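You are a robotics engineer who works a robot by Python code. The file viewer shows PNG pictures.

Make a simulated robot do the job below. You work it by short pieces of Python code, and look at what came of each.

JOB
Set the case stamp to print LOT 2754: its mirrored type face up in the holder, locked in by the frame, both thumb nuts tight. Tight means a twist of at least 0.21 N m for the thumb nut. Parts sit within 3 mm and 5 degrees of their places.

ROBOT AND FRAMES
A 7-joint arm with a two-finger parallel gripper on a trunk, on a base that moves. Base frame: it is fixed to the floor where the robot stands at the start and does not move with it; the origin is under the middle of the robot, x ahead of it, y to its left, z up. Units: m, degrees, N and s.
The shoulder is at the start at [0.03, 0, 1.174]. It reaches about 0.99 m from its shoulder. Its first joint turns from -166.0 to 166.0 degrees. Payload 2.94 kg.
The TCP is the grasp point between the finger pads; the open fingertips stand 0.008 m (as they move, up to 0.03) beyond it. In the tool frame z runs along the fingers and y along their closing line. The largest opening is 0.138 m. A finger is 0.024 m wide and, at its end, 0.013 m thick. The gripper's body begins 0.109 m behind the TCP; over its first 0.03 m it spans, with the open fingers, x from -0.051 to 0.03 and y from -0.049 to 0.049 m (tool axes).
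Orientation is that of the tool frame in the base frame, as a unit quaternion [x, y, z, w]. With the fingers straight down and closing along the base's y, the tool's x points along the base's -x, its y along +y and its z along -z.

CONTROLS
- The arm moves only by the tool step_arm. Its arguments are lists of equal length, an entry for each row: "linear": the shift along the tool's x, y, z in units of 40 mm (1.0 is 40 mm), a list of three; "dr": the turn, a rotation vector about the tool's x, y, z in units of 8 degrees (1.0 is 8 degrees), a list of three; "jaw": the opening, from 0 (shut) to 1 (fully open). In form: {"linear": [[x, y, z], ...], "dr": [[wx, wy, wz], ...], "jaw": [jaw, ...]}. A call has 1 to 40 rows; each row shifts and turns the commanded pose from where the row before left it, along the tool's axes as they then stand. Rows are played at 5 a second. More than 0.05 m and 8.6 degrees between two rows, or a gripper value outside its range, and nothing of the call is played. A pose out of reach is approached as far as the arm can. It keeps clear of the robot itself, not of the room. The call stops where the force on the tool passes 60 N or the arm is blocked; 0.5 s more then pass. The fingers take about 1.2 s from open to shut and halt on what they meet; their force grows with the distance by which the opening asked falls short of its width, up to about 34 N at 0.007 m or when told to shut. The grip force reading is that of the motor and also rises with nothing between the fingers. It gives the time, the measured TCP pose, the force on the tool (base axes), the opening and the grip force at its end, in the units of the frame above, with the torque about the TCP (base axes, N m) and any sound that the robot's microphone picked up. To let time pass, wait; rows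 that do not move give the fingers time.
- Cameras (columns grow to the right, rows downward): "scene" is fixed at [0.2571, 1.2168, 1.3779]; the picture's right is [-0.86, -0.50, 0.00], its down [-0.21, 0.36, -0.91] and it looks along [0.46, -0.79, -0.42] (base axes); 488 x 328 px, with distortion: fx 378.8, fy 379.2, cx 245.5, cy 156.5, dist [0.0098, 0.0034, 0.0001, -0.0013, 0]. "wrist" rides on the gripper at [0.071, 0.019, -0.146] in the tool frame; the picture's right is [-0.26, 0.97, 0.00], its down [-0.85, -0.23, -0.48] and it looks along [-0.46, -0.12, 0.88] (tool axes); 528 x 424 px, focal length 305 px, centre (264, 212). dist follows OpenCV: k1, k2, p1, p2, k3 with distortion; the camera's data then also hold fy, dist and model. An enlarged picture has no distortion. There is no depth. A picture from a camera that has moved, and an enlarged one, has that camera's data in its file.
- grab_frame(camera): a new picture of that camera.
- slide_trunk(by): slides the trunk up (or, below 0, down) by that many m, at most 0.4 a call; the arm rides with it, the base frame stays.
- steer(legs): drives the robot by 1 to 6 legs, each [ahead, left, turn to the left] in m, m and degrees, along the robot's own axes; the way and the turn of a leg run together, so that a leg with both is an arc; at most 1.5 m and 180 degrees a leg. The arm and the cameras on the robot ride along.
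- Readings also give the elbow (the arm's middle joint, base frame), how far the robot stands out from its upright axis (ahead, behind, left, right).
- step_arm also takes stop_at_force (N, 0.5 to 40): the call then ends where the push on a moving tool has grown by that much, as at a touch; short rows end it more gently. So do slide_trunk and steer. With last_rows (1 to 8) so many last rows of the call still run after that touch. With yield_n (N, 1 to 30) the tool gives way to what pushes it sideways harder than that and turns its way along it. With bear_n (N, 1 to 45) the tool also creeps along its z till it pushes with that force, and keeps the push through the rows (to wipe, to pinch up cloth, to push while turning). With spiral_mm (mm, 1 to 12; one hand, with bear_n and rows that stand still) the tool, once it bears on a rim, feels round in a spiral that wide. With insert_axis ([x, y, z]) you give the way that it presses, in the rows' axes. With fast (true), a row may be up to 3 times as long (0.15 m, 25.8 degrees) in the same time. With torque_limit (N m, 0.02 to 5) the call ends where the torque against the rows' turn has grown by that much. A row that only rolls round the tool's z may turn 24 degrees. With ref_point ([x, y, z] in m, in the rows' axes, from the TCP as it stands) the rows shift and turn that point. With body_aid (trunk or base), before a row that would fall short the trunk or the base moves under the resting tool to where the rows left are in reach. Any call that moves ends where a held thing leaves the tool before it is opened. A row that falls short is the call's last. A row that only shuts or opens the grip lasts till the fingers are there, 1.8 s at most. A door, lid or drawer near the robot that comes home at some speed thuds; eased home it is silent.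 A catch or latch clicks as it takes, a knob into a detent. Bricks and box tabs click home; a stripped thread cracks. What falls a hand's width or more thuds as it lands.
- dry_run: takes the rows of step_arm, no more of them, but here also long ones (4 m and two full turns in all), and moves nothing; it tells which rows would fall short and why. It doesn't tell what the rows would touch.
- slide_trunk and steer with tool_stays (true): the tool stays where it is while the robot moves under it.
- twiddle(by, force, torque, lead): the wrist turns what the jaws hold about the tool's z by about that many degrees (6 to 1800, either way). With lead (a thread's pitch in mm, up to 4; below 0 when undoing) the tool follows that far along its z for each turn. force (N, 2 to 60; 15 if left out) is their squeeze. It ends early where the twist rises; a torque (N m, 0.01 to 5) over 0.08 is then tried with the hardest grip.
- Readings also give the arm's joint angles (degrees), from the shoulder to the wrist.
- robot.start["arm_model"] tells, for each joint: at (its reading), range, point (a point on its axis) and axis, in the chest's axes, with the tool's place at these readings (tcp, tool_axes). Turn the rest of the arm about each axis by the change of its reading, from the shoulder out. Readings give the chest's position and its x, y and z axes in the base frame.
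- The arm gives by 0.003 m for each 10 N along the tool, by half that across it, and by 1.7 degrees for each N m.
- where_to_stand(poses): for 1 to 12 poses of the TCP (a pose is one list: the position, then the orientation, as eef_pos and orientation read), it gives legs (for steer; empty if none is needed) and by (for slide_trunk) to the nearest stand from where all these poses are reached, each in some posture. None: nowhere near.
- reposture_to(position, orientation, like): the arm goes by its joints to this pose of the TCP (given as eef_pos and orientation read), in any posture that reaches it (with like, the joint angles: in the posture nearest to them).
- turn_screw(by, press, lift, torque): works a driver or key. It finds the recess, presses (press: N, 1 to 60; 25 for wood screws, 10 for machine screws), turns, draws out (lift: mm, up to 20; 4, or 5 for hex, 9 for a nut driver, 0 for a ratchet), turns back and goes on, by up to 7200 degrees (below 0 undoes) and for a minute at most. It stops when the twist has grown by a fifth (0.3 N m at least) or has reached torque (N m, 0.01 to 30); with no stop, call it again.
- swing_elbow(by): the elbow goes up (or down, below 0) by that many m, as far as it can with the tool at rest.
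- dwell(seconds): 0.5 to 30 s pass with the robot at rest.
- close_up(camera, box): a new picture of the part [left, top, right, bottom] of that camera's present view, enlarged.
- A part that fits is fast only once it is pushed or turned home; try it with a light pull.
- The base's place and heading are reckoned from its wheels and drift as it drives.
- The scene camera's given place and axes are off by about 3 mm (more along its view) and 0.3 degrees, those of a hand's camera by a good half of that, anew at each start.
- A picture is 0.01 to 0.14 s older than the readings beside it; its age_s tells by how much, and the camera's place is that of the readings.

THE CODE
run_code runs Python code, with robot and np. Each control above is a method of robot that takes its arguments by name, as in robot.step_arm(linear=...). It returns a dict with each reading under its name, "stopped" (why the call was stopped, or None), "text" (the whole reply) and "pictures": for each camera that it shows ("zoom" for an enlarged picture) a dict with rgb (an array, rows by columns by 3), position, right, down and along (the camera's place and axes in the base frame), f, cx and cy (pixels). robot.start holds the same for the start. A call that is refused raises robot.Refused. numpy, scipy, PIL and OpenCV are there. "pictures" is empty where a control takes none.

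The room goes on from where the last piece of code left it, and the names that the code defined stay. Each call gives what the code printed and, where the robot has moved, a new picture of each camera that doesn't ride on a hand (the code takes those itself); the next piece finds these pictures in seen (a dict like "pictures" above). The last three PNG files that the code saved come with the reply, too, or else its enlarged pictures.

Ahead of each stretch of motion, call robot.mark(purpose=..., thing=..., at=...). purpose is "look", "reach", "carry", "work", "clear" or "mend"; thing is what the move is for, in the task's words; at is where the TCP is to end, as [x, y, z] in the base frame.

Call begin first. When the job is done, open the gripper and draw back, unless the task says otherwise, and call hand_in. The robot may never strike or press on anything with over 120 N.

Request:
begin()

```text
The code runs in /workdir/runs/start0.
t: 0.0
eef_pos: [0.27, 0.3387, 1.1866]
orientation: [0.0, 1.0, 0.0, 0.001]
ft_force: [0.3, -0.1, -0.2]
ft_torque: [0.0, -0.01, 0.01]
grip_width: 0.1382
gripper_force: 0.0
joint angles: [-38.8, 5.9, 17.1, 101.5, -1.8, 72.9, 56.4]
elbow: [0.0785, 0.0518, 1.5292]
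trunk travel left (down, up): [-0.394, 0.059]
robot x, y, heading: [-0.0009, -0.0013, 0.1]
stands out: [0.321, 0.283, 0.431, 0.283]
chest position: [0.0005, -0.0004, 1.1746]
chest axes: [[1.0, 0.0, 0.0], [0.0, 1.0, 0.0], [0.0, 0.0, 1.0]]
at 0 s; pictures: scene
```

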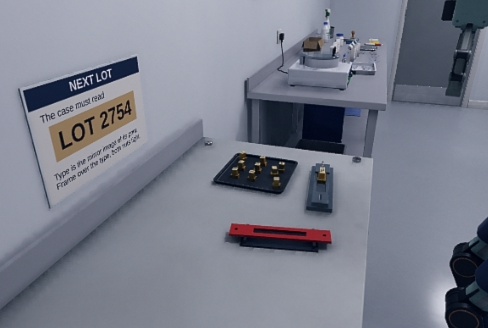

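```python
from PIL import Image
print({k:v for k,v in robot.start.items() if k not in('pictures',)})
def save(p,name): Image.fromarray(p['rgb']).save(name)
r=robot.close_up(camera='scene',box=[200,130,360,260]); print(r['text']); print(r['pictures'].keys())
z1=r['pictures']['zoom']; save(z1,'z1.png'); print({k:v for k,v in z1.items() if k!='rgb'}, z1['rgb'].shape)
r=robot.close_up(camera='scene',box=[10,45,170,215]); save(r['pictures']['zoom'],'z2.png')
r=robot.grab_frame(camera='wrist'); print(r['pictures'].keys()); w0=r['pictures']['wrist']; save(w0,'w0.png'); print({k:v for k,v in w0.items() if k!='rgb'})
```

```text
{'stopped': None, 'text': 't: 0.0\neef_pos: [0.27, 0.3387, 1.1866]\norientation: [0.0, 1.0, 0.0, 0.001]\nft_force: [0.3, -0.1, -0.2]\nft_torque: [0.0, -0.01, 0.01]\ngrip_width: 0.1382\ngripper_force: 0.0\njoint angles: [-38.8, 5.9, 17.1, 101.5, -1.8, 72.9, 56.4]\nelbow: [0.0785, 0.0518, 1.5292]\ntrunk travel left (down, up): [-0.394, 0.059]\nrobot x, y, heading: [-0.0009, -0.0013, 0.1]\nstands out: [0.321, 0.283, 0.431, 0.283]\nchest position: [0.0005, -0.0004, 1.1746]\nchest axes: [[1.0, 0.0, 0.0], [0.0, 1.0, 0.0], [0.0, 0.0, 1.0]]', 't': 0.0, 'eef_pos': [0.27, 0.3387, 1.1866], 'orientation': [0.0, 1.0, 0.0, 0.001], 'ft_force': [0.3, -0.1, -0.2], 'ft_torque': [0.0, -0.01, 0.01], 'grip_width': 0.1382, 'gripper_force': 0.0, 'joint angles': [-38.8, 5.9, 17.1, 101.5, -1.8, 72.9, 56.4], 'elbow': [0.0785, 0.0518, 1.5292], 'trunk travel left (down, up)': [-0.394, 0.059], 'robot x, y, heading': [-0.0009, -0.0013, 0.1], 'stands out': [0.321, 0.283, 0.431, 0.283], 'chest position': [0.0005, -0.0004, 1.1746], 'chest axes': [[1.0, 0.0, 0.0], [0.0, 1.0, 0.0], [0.0, 0.0, 1.0]], 'arm_model': {'at': [-38.83, 5.94, 17.13, 101.46, -1.84, 72.87, 56.42], 'range': [[-164.0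, 164.0], [-84.0, 118.0], [-147.0, 147.0], [2.0, 147.0], [-164.0, 164.0], [-115.0, 115.0], [-172.0, 172.0]], 'point': [[0.03, 0.0, -0.14], [0.03, 0.0, 0.0], [0.0387, 0.007, 0.1074], [0.0781, 0.0516, 0.3547], [0.1437, 0.1486, 0.3543], [0.2696, 0.338, 0.2842], [0.2696, 0.338, 0.2142]], 'axis': [[0.0, 0.0, -1.0], [-0.6271, 0.779, 0.0], [0.0807, 0.0649, 0.9946], [-0.8274, 0.5607, 0.0305], [0.5286, 0.7961, -0.2946], [-0.8331, 0.5531, -0.0001], [0.0001, -0.0001, -1.0]], 'slides': [False, False, False, False, False, False, False], 'tcp': [0.2696, 0.338, 0.0122], 'tool_axes': [[-1.0, 0.0001, -0.0001], [0.0001, 1.0, -0.0001], [0.0001, -0.0001, -1.0]]}}
2.52 times; it has an f, cx and cy of its own
dict_keys(['zoom'])
{'position': array([0.2571, 1.2168, 1.3779]), 'right': array([-0.8647, -0.5024,  0.    ]), 'down': array([-0.2097,  0.3609, -0.9087]), 'along': array([ 0.4565, -0.7858, -0.4174]), 'f': 955.9, 'cx': 156.7, 'cy': 66.6, 'age_s': 0.123} (327, 488, 3)
dict_keys(['wrist'])
{'position': array([0.1982, 0.3574, 1.3314]), 'right': array([0.2627, 0.9649, 0.0014]), 'down': array([ 0.8485, -0.2317,  0.4757]), 'along': array([ 0.4594, -0.1238, -0.8796]), 'f': 305.0, 'cx': 264.0, 'cy': 212.0, 'age_s': 0.132}
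at 0 s; pictures: z1.png, z2.png, w0.png
```

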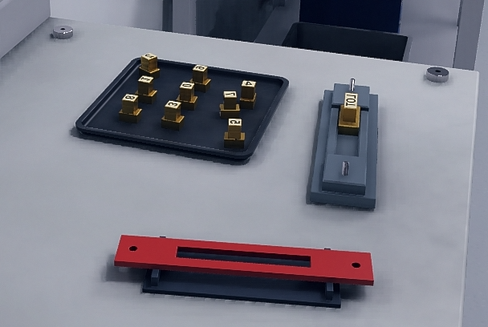

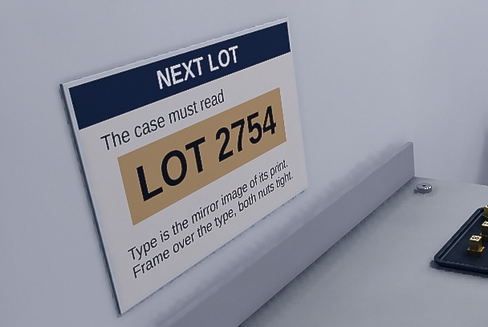

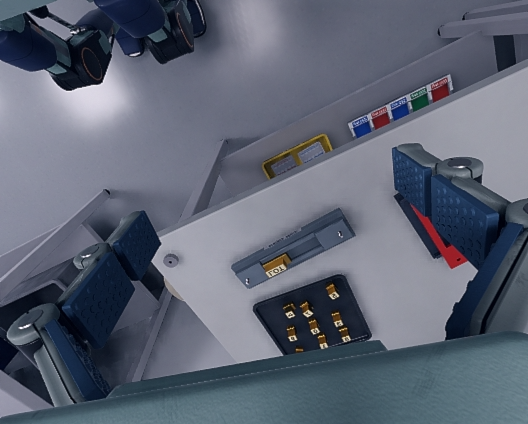

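```python
def zoom(cam,box,name=None):
    r=robot.close_up(camera=cam,box=box); p=r['pictures']['zoom']
    if name: save(p,name)
    return p
sA=zoom('scene',[215,140,297,195],'a.png')
wA=zoom('wrist',[270,275,358,355],'b.png')
wB=zoom('wrist',[225,195,365,300],'c.png')
for p in (sA,wA,wB): print(p['rgb'].shape,p['f'],p['cx'],p['cy'])
```

```text
(327, 488, 3) 2253.4 181.3 98.3
(424, 528, 3) 1616.6 -1.0 -333.9
(424, 528, 3) 1150.3 147.1 78.1
at 0 s; pictures: a.png, b.png, c.png
```

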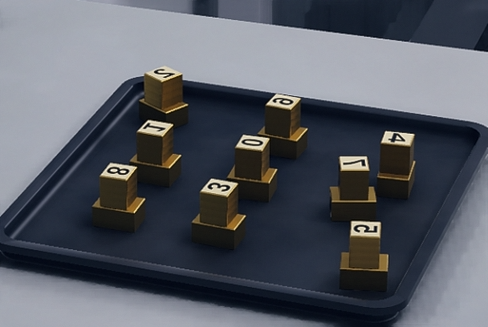

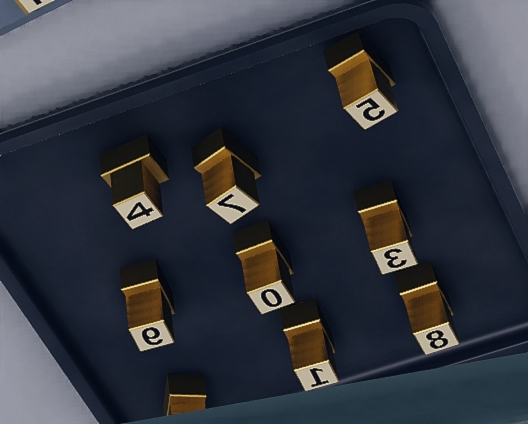

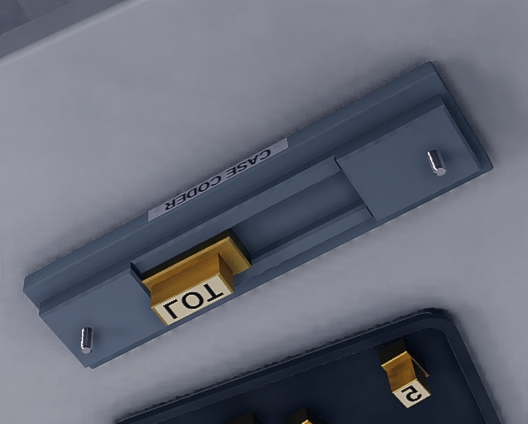

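```python
def big(p,name,s=2):
    im=Image.fromarray(p['rgb']); im=im.resize((im.width*s,im.height*s),Image.BICUBIC); im.save(name)
sB=zoom('scene',[280,160,362,215]); big(sB,'a.png')
sC=zoom('scene',[222,200,338,278]); big(sC,'b.png')
big(wB,'c.png')
```

```text
at 0 s; pictures: a.png, b.png, c.png
```

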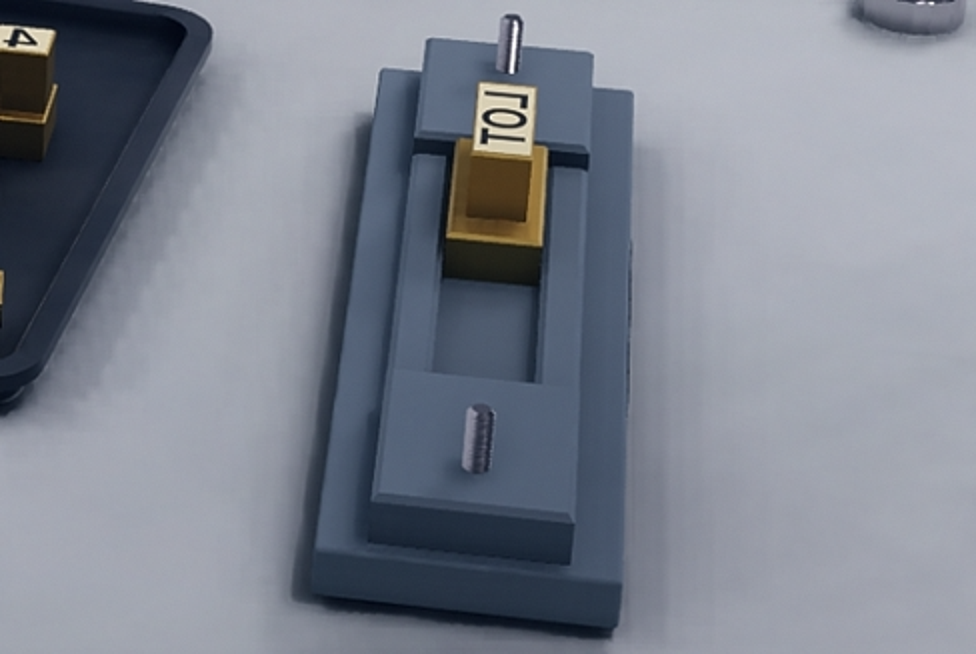

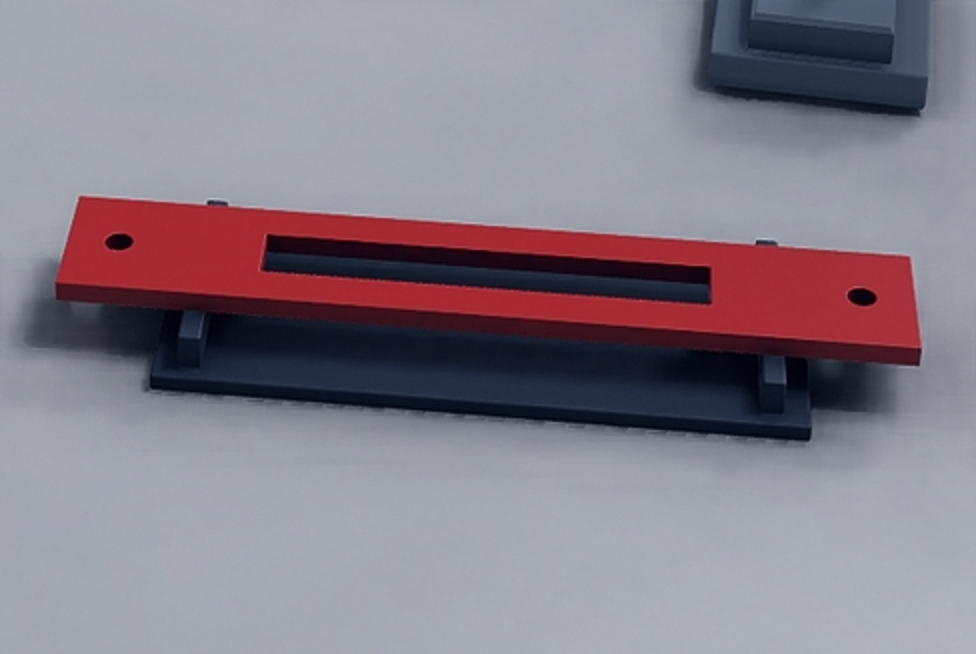

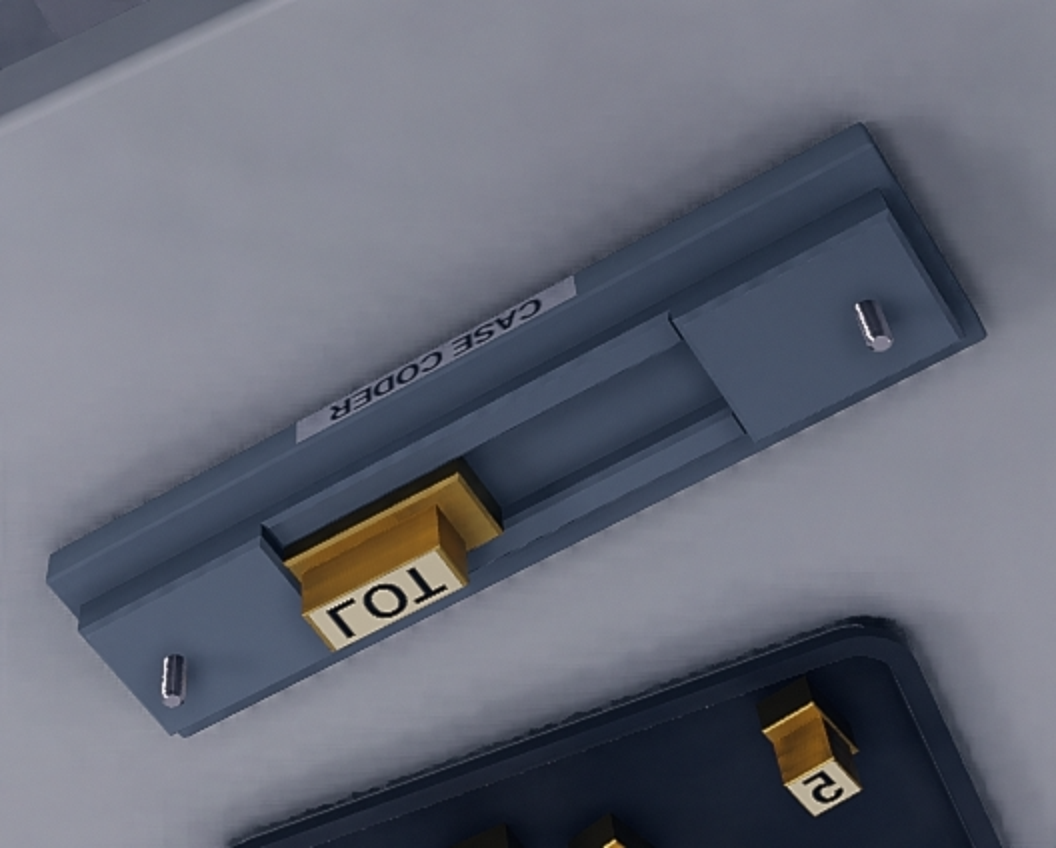

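```python
sD=zoom('scene',[330,140,390,180]); big(sD,'a.png')
sE=zoom('scene',[180,122,240,162]); big(sE,'b.png')
wC=zoom('wrist',[135,230,215,294]); big(wC,'c.png')
```

```text
at 0 s; pictures: a.png, b.png, c.png
```

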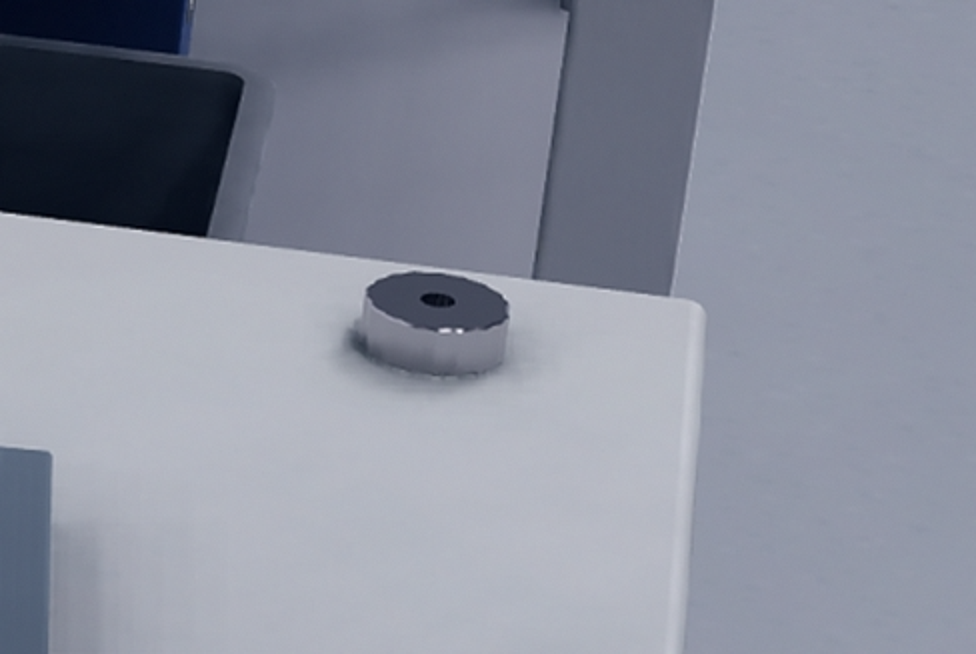

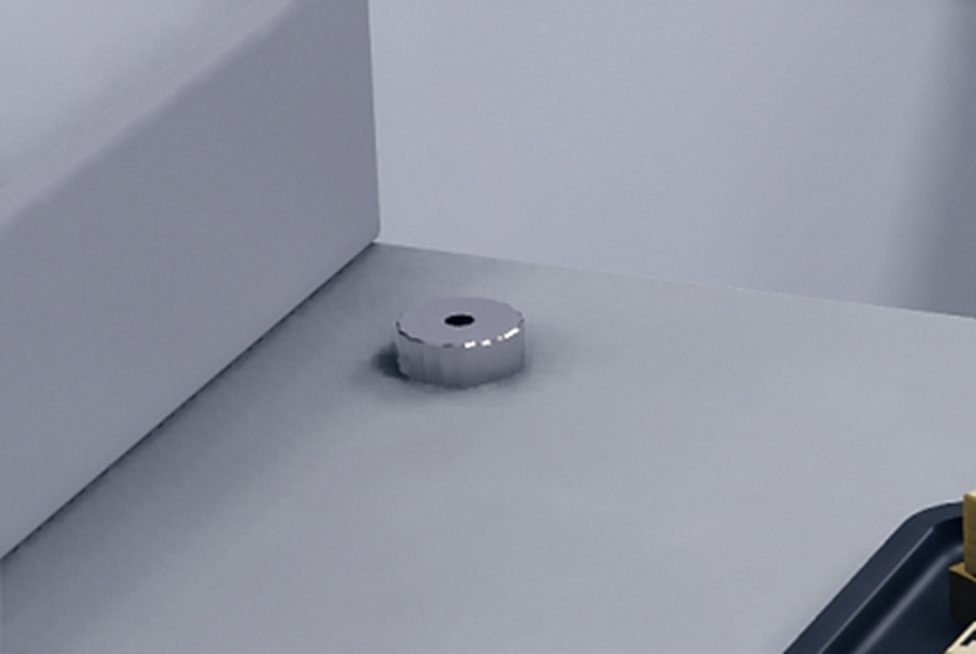

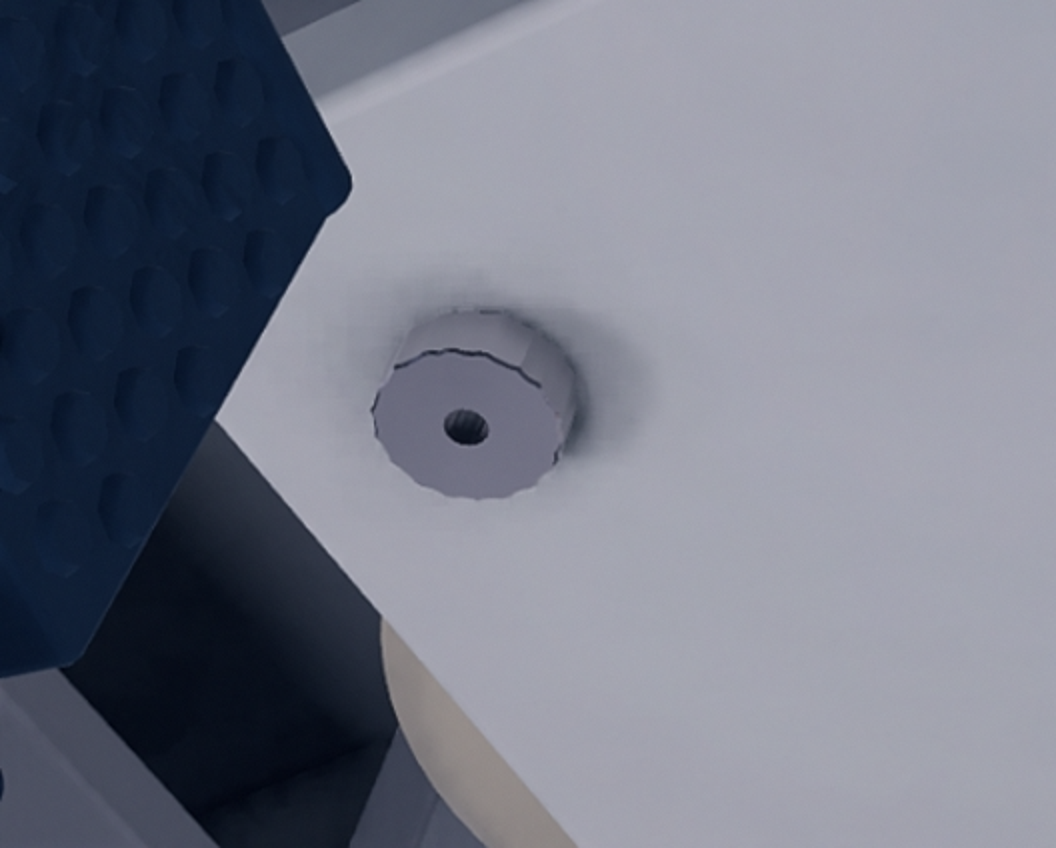

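```python
np.set_printoptions(precision=4,suppress=True,linewidth=160)
def ray(p,u,v,s=1):
    u=(u+0.5)/s-0.5 if s!=1 else u; v=(v+0.5)/s-0.5 if s!=1 else v
    d=np.array(p['along'])+np.array(p['right'])*(u-p['cx'])/p['f']+np.array(p['down'])*(v-p['cy'])/p['f']
    return np.array(p['position']),d/np.linalg.norm(d)
def tri(*rays):
    A=np.zeros((3,3));b=np.zeros(3)
    for o,d in rays:
        M=np.eye(3)-np.outer(d,d);A+=M;b+=M@o
    x=np.linalg.solve(A,b)
    return x,[round(float(np.linalg.norm(np.cross(x-o,d)))*1000,2) for o,d in rays]
def onz(p,u,v,z,s=1):
    o,d=ray(p,u,v,s); return o+d*(z-o[2])/d[2]
def proj(p,X):
    X=np.asarray(X,float)-p['position']; zz=X@p['along']
    return np.stack([p['cx']+p['f']*(X@p['right'])/zz,p['cy']+p['f']*(X@p['down'])/zz],-1)
print('nut1',tri(ray(sD,437,299,2),ray(wC,465,427,2)))
print('studR top',tri(ray(sB,512,18,2),ray(wB,172,700,2)))
print('studL top',tri(ray(sB,481,410,2),ray(wB,880,343,2)))
for n,a,b in [('LOT -y -x',(537,86),(304,615)),('LOT -y +x',(478,82),(333,650)),('LOT +y +x',(472,152),(467,584)),('LOT +y -x',(533,156),(439,543)),
  ('blk +y -x',(573,512),(888,209)),('blk +y +x',(373,493),(962,338)),('blk -y -x',(592,53),(80,628)),('blk -y +x',(427,39),(182,737)),
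  ('base +y -x',(621,578),(868,140)),('base -y -x',(633,91),(48,580))]:
    print(n,tri(ray(sB,*a,2),ray(wB,*b,2)))
for n,a,b in [('5',(365,229),(371,109)),('7',(354,163),(235,205)),('4',(398,138),(138,209)),('0',(252,142),(271,297)),('3',(219,187),(395,257)),('8',(118,171),(437,338)),('9',(284,102),(152,335)),('1',(154,128),(319,376))]:
    print(n,tri(ray(sA,*a),ray(wA,*b)))
```

```text
nut1 (array([0.4991, 0.0919, 0.8682]), [1.28, 1.28])
studR top (array([0.5663, 0.2266, 0.8961]), [1.31, 1.31])
studL top (array([0.5077, 0.4108, 0.8951]), [0.62, 0.62])
LOT -y -x (array([0.5464, 0.2657, 0.899 ]), [1.14, 1.14])
LOT -y +x (array([0.5597, 0.2694, 0.8982]), [1.35, 1.35])
LOT +y +x (array([0.5481, 0.3055, 0.8985]), [1.18, 1.18])
LOT +y -x (array([0.5344, 0.3019, 0.8991]), [1.52, 1.52])
blk +y -x (array([0.4828, 0.4194, 0.8817]), [1.4, 1.4])
blk +y +x (array([0.5224, 0.4312, 0.8806]), [1.19, 1.19])
blk -y -x (array([0.5507, 0.2065, 0.8814]), [1.84, 1.84])
blk -y +x (array([0.5895, 0.2216, 0.8829]), [1.0, 1.0])
base +y -x (array([0.4713, 0.4193, 0.8693]), [1.37, 1.37])
base -y -x (array([0.5414, 0.2   , 0.8707]), [1.35, 1.35])
5 (array([0.6455, 0.3779, 0.8877]), [1.13, 1.13])
7 (array([0.6796, 0.3203, 0.8885]), [1.17, 1.17])
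4 (array([0.6726, 0.284 , 0.8883]), [1.56, 1.56])
0 (array([0.7341, 0.324 , 0.8879]), [1.46, 1.46])
3 (array([0.7246, 0.3749, 0.8878]), [1.23, 1.23])
8 (array([0.7756, 0.3843, 0.8875]), [1.29, 1.29])
9 (array([0.7427, 0.2738, 0.888 ]), [1.25, 1.25])
1 (array([0.785 , 0.3344, 0.8879]), [1.25, 1.25])
at 0 s; pictures: none, as the robot has not moved
```

```python
import cv2
def rect(p,c,z,half=0.1,n=800,ang=0,grid=0.01):
    # view from the robot: up=+x, left=+y (rotated by ang)
    a=np.radians(ang); ex=np.array([np.cos(a),np.sin(a),0]); ey=np.array([-np.sin(a),np.cos(a),0])
    t=(np.arange(n)+0.5-n/2)*2*half/n
    U,V=np.meshgrid(t,t)
    X=np.array([c[0],c[1],z])-V[...,None]*ex-U[...,None]*ey
    uv=proj(p,X).astype(np.float32)
    im=cv2.remap(p['rgb'],uv[...,0],uv[...,1],cv2.INTER_CUBIC)
    def back(u,v): return np.array([c[0],c[1],z])-(v+0.5-n/2)*2*half/n*ex-(u+0.5-n/2)*2*half/n*ey
    return im,back
im,bk=rect(sA,(0.72,0.33),0.888); Image.fromarray(im).save('a.png')
im,bk=rect(wA,(0.72,0.33),0.888); Image.fromarray(im).save('b.png')
im,bk=rect(wB,(0.537,0.32),0.8815,half=0.125,n=1000); Image.fromarray(im).save('c.png')
print(onz(sE,459,320,0.868,2), onz(sA,163,73,0.888))
for z in (0.88,0.885,0.89):
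    a,b=onz(sC,118,241,z,2),onz(sC,862,296,z,2); print(z,a,b,np.linalg.norm(a-b))
print(np.linalg.norm(np.array([0.5663, 0.2266])-[0.5077, 0.4108]))
```

```text
[0.9921 0.2136 0.868 ] [0.8176 0.2714 0.888 ]
0.88 [0.6269 0.6223 0.88  ] [0.4485 0.5465 0.88  ] 0.19389970721981403
0.885 [0.6232 0.6283 0.885 ] [0.4465 0.5532 0.885 ] 0.19195253201174206
0.89 [0.6195 0.6343 0.89  ] [0.4446 0.5599 0.89  ] 0.19000535680366998
0.19329666318899558
at 0 s; pictures: a.png, b.png, c.png
```

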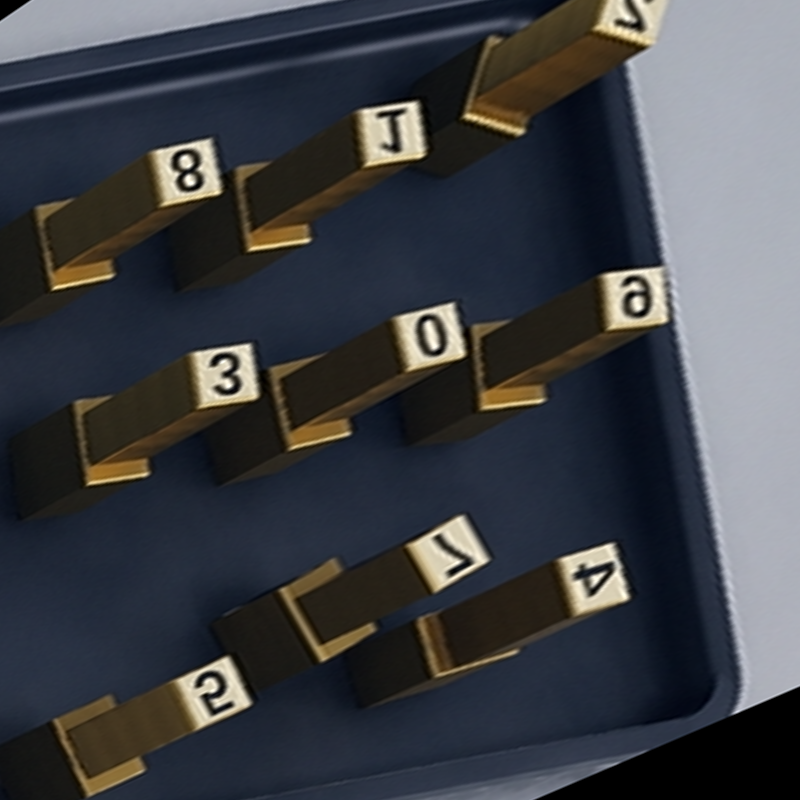

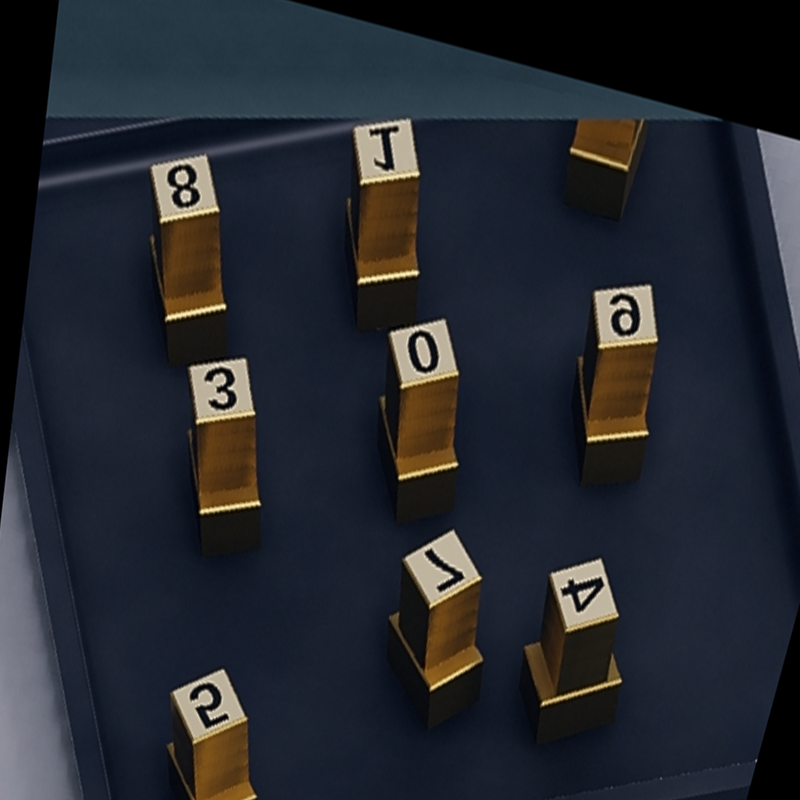

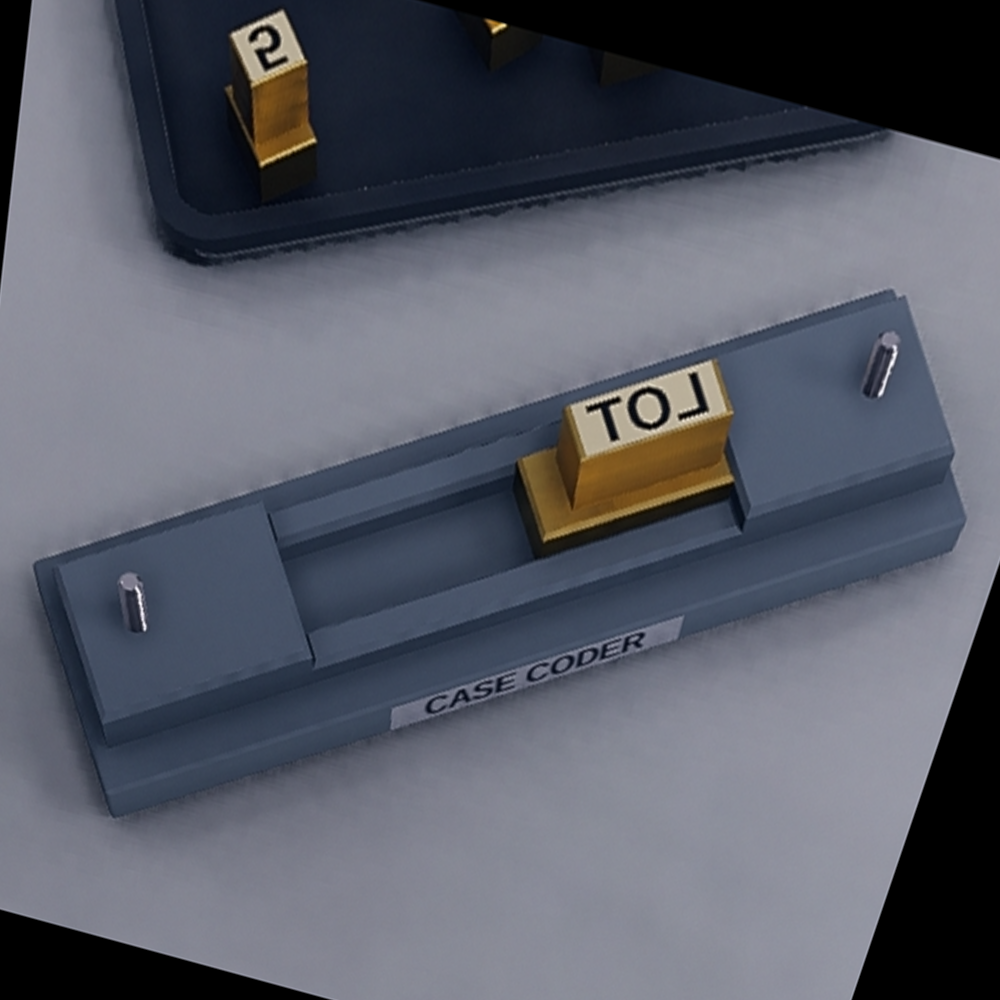

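```python
P={'2':(0.8176,0.2714),'7':(0.6796,0.3203),'5':(0.6455,0.3779),'4':(0.6726,0.284)}
def zoom_at(cam,base,X,w):
    u,v=proj(base,X); asp=base['rgb'].shape[0]/base['rgb'].shape[1]
    H,W=base['rgb'].shape[:2]
    l=min(max(u-w/2,0),W-w); t=min(max(v-w*asp/2,0),H-w*asp)
    return zoom(cam,[int(round(l)),int(round(t)),int(round(l+w)),int(round(t+w*asp))])
s0=robot.grab_frame(camera='scene')['pictures']['scene']
rows=[]
sZ={};wZ={}
for k,c in P.items():
    sZ[k]=zoom_at('scene',s0,[*c,0.88],60); wZ[k]=zoom_at('wrist',w0,[*c,0.88],70)
rows=[np.hstack([rect(sZ[k],c,0.888,half=0.016,n=300)[0] for k,c in P.items()]),np.hstack([rect(wZ[k],c,0.888,half=0.016,n=300)[0] for k,c in P.items()])]
A={'2':160,'7':213,'5':202,'4':-75}
rows.append(np.hstack([rect(sZ[k],c,0.888,half=0.016,n=300,ang=A[k])[0][:,::-1] for k,c in P.items()]))
Image.fromarray(np.vstack(rows)).save('a.png'); big(sZ['2'],'b.png')
```

```text
at 0 s; pictures: a.png, b.png
```

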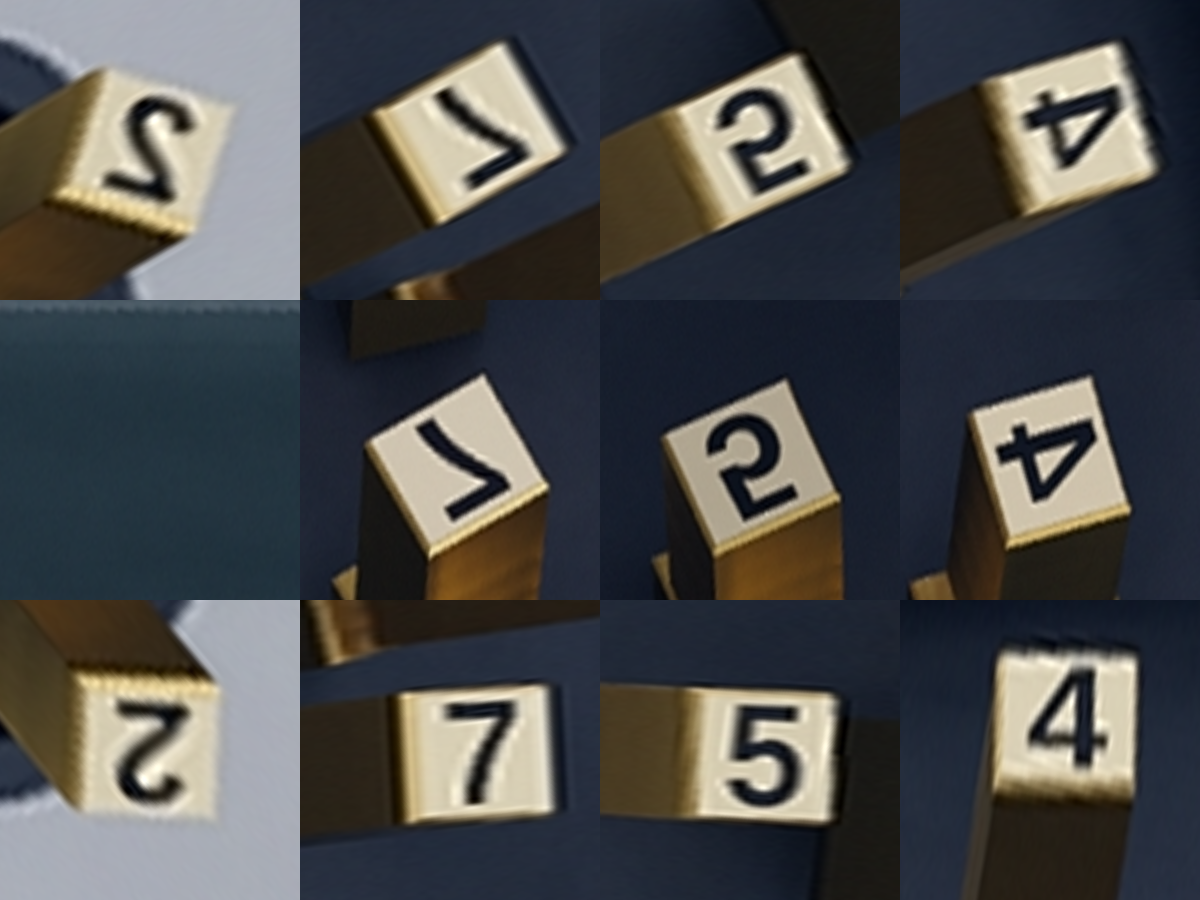

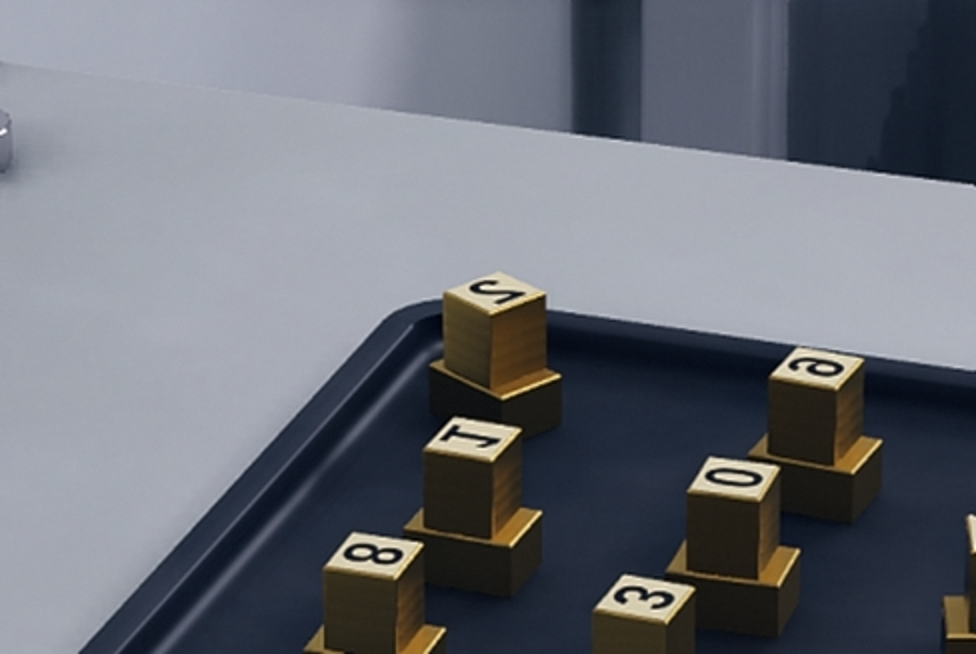

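```python
from scipy.spatial.transform import Rotation as Rot
R0=Rot.from_quat([0,1,0,0])
def Ry(psi): return Rot.from_euler('z',psi,degrees=True)*R0
def pose(p,psi): return [*map(float,p),*map(float,Ry(psi).as_quat())]
allp=[pose([0.8176,0.2714,0.885],-110),pose([0.537,0.32,0.895],-72),pose([0.537,0.585,0.885],23),pose([0.499,0.092,0.868],0)]
print(robot.where_to_stand(poses=allp))
print(robot.where_to_stand(poses=allp+[pose([0.992,0.2136,0.868],0)]))
print(robot.where_to_stand(poses=[pose([0.992,0.2136,0.868],0)]))
zt=0.857
print('edge',[onz(s0,u,v,zt) for u,v in [(373,158),(364,327),(203,137),(0,312)]])
print('edge w',[onz(w0,u,v,zt) for u,v in [(160,237),(527,62),(235,362)]])
big(w0,'a.png'); big(s0,'b.png')
im,bk=rect(w0,(0.3,0.1),0.0,half=1.0,n=1000); Image.fromarray(im).save('c.png')
```

```text
{'stopped': None, 'text': 'legs: [[0.15, 0.15, 0.0]]\nby: 0.0', 'legs': [[0.15, 0.15, 0.0]], 'by': 0.0, 'pictures': {}}
{'stopped': None, 'text': 'legs: None\nby: None', 'legs': None, 'by': None, 'pictures': {}}
{'stopped': None, 'text': 'legs: None\nby: None', 'legs': None, 'by': None, 'pictures': {}}
edge [array([0.4608, 0.0371, 0.857 ]), array([0.3148, 0.7248, 0.857 ]), array([1.0502, 0.1655, 0.857 ]), array([0.8705, 1.0112, 0.857 ])]
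edge w [array([0.446 , 0.0913, 0.857 ]), array([0.3128, 0.708 , 0.857 ]), array([0.8239, 0.1153, 0.857 ])]
at 0 s; pictures: scene, a.png, b.png, c.png
```

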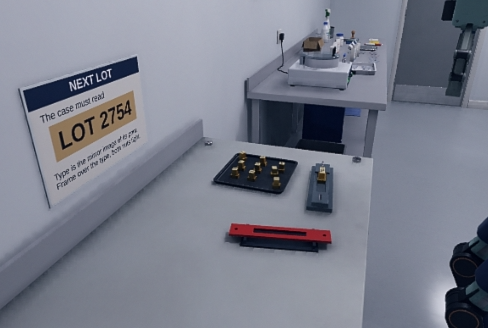

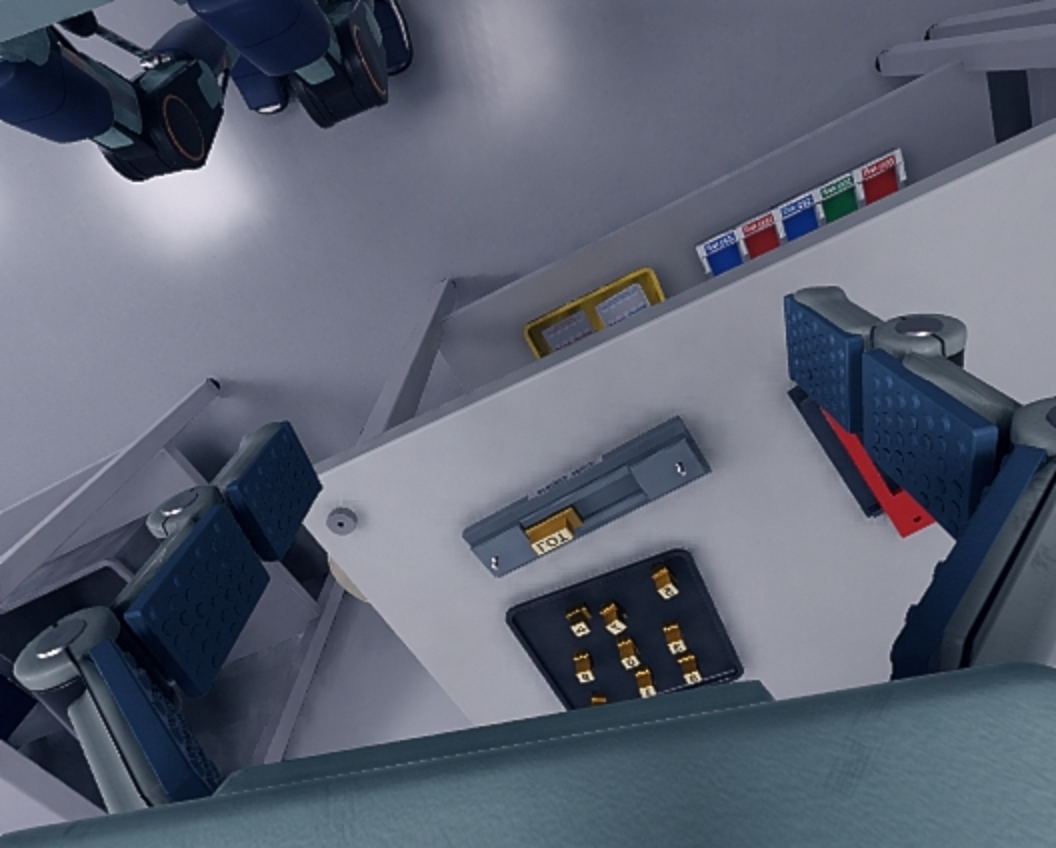

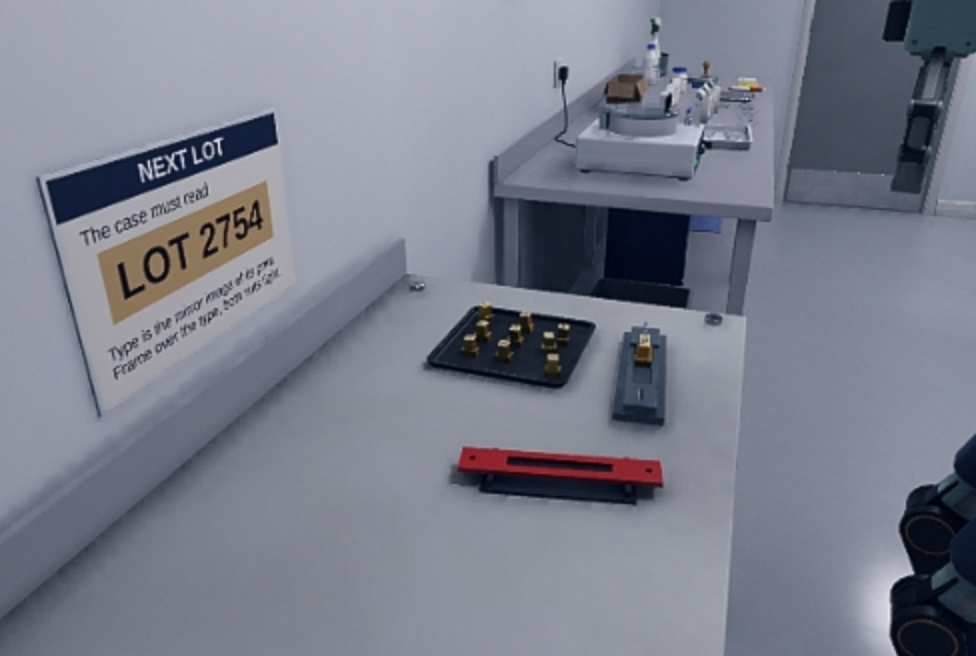

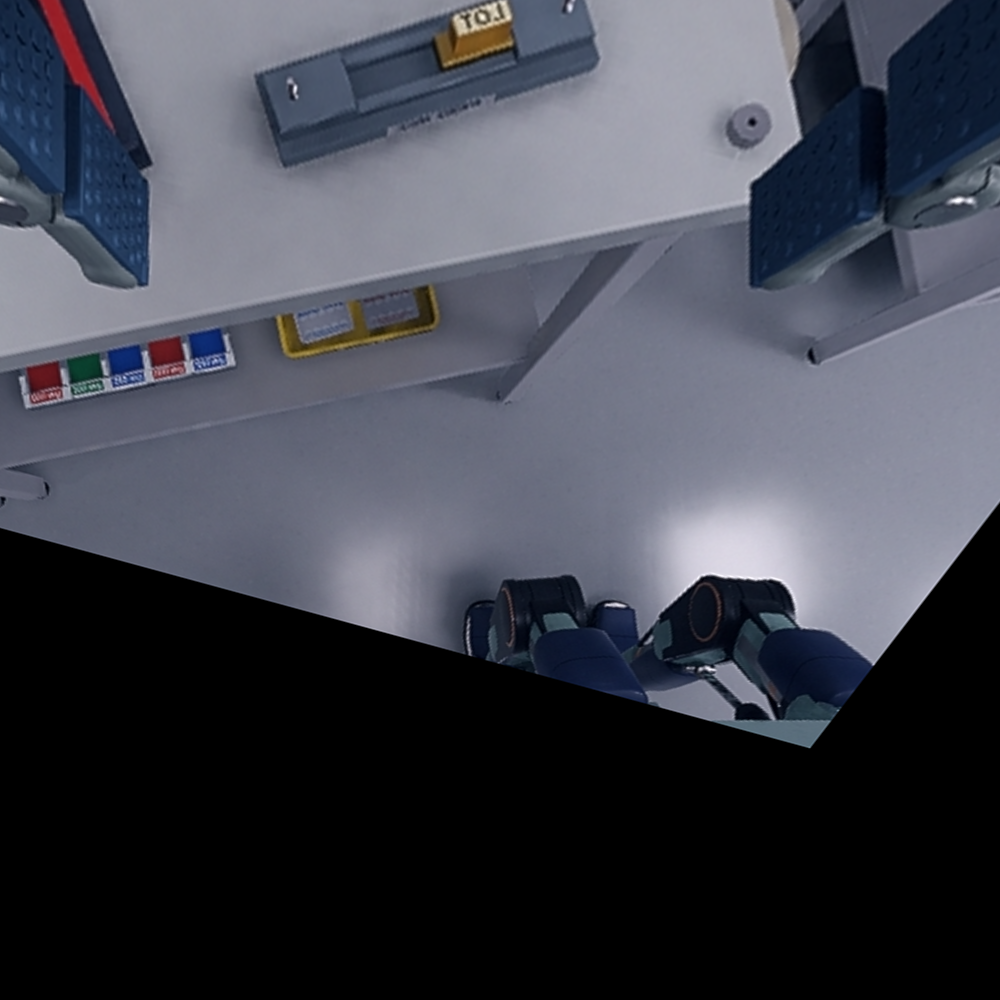

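```python
def Rt(psi,tilt,az):
    # lean so that the fingers point outwards along azimuth az
    a=np.radians(az); ax=np.array([np.sin(a),-np.cos(a),0])
    return Rot.from_rotvec(ax*np.radians(tilt))*Ry(psi)
print(Rt(12,30,12).as_matrix())
for t in (5,10,15,20,25,30,35,40):
    r=robot.where_to_stand(poses=[[0.992,0.2136,0.875,*map(float,Rt(12,t,12).as_quat())]]); print(t,r['legs'],r['by'])
big(zoom('wrist',[0,0,220,120]),'a.png'); big(zoom('scene',[400,0,488,110]),'b.png'); big(zoom('scene',[400,200,488,328]),'c.png')
```

```text
[[-0.8471 -0.2079  0.4891]
 [-0.1801  0.9781  0.104 ]
 [-0.5    -0.     -0.866 ]]
5 None None
10 None None
15 [[0.375, -0.225, 0.0]] 0.0
20 [[0.375, -0.225, 0.0]] 0.0
25 [[0.375, -0.225, 0.0]] 0.0
30 [[0.375, -0.225, 0.0]] 0.0
35 [[0.375, -0.225, 0.0]] 0.0
40 [[0.375, -0.225, 0.0]] -0.1
at 0 s; pictures: scene, a.png, b.png, c.png
```

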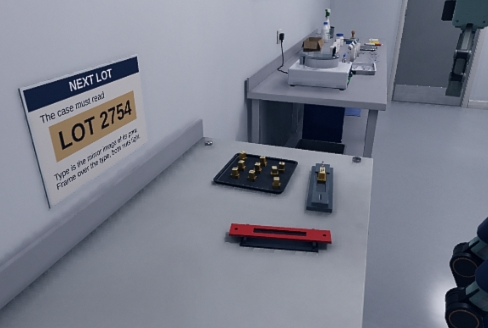

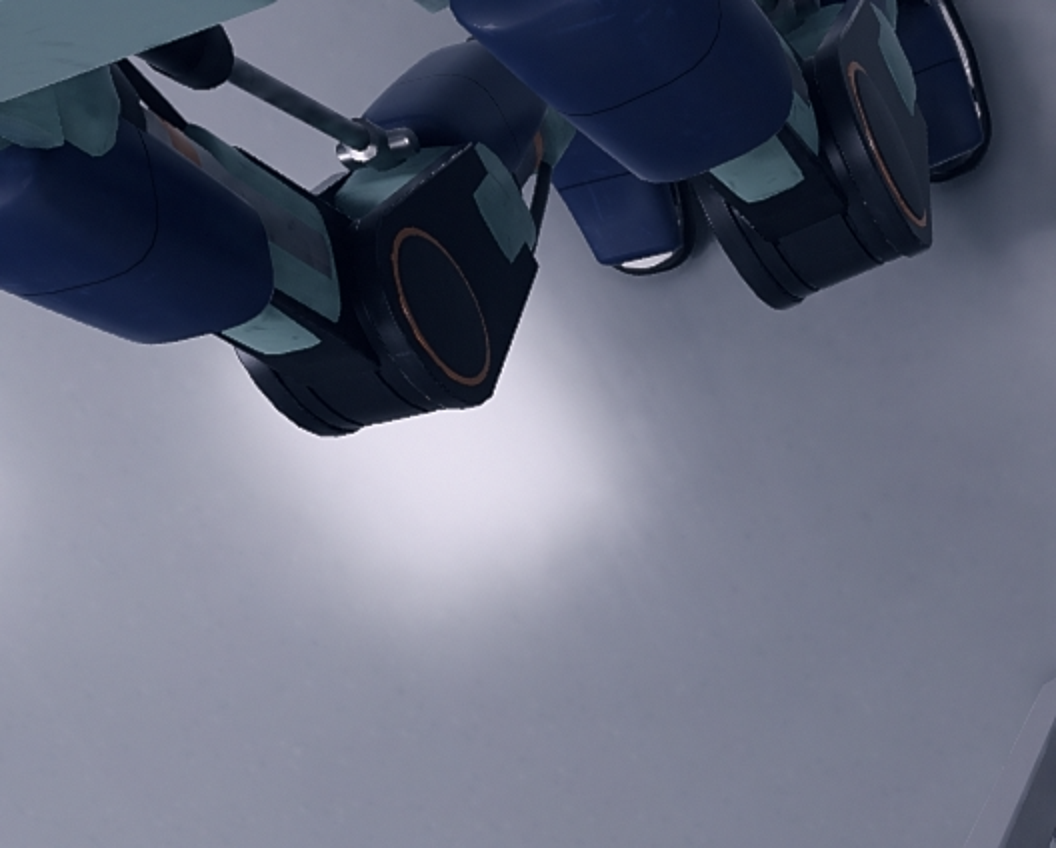

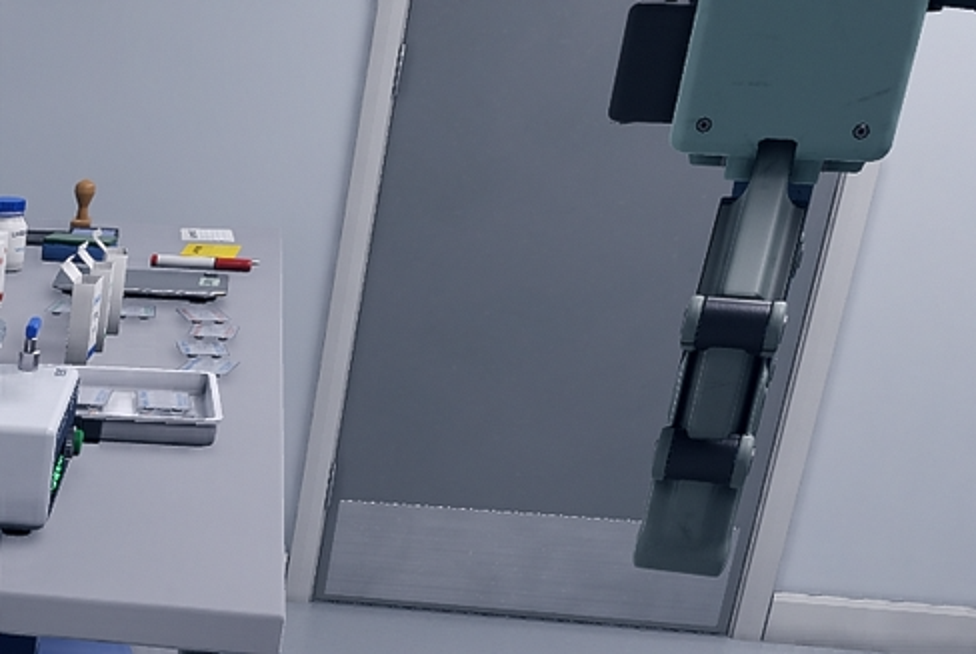

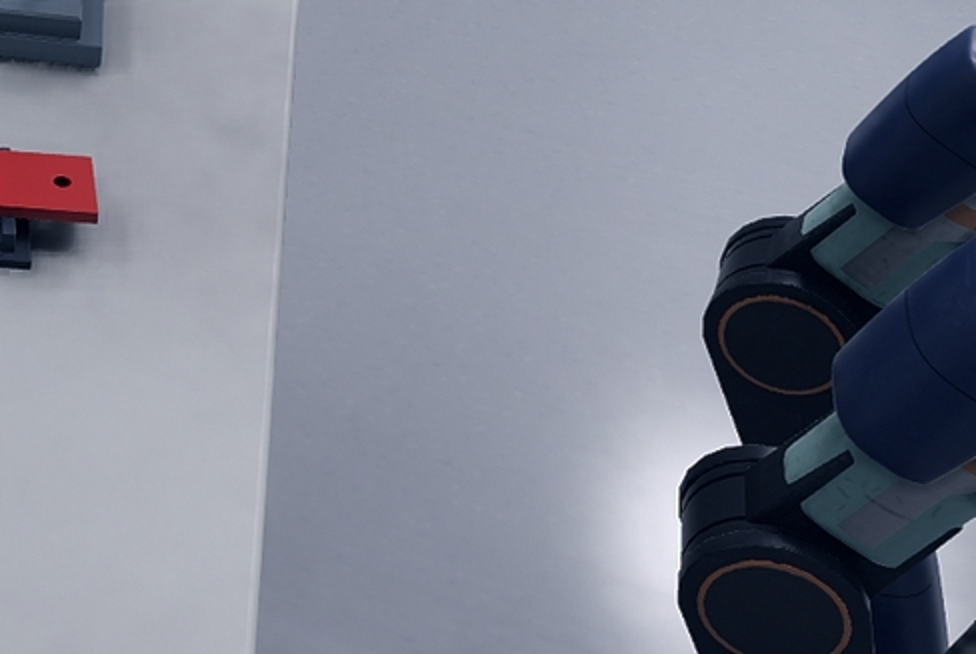

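```python
robot.mark(purpose='reach',thing='type 2',at=[0.8176,0.2714,0.905])
r=robot.steer(legs=[[0.135,0.135,0]]); print(r['text']); last=r
w1=robot.grab_frame(camera='wrist')['pictures']['wrist']; big(w1,'a.png'); print({k:v for k,v in w1.items() if k!='rgb'})
```

```text
t: 2.1
eef_pos: [0.4042, 0.4732, 1.1858]
orientation: [0.001, 1.0, 0.0, 0.001]
ft_force: [0.0, 0.2, 0.2]
ft_torque: [-0.02, 0.01, -0.02]
grip_width: 0.1382
gripper_force: 0.0
joint angles: [-38.8, 5.9, 17.1, 101.5, -1.8, 72.9, 56.4]
elbow: [0.2108, 0.1861, 1.529]
trunk travel left (down, up): [-0.394, 0.059]
robot x, y, heading: [0.1368, 0.1371, -0.1]
stands out: [0.321, 0.283, 0.431, 0.283]
chest position: [0.1344, 0.1359, 1.1742]
chest axes: [[1.0, -0.002, -0.0002], [0.002, 1.0, -0.0001], [0.0002, 0.0001, 1.0]]
{'position': array([0.3329, 0.4945, 1.3311]), 'right': array([ 0.2647,  0.9643, -0.0018]), 'down': array([ 0.8485, -0.232 ,  0.4757]), 'along': array([ 0.4583, -0.1273, -0.8796]), 'f': 305.0, 'cx': 264.0, 'cy': 212.0, 'age_s': 0.117}
at 2 s; pictures: scene, a.png
```

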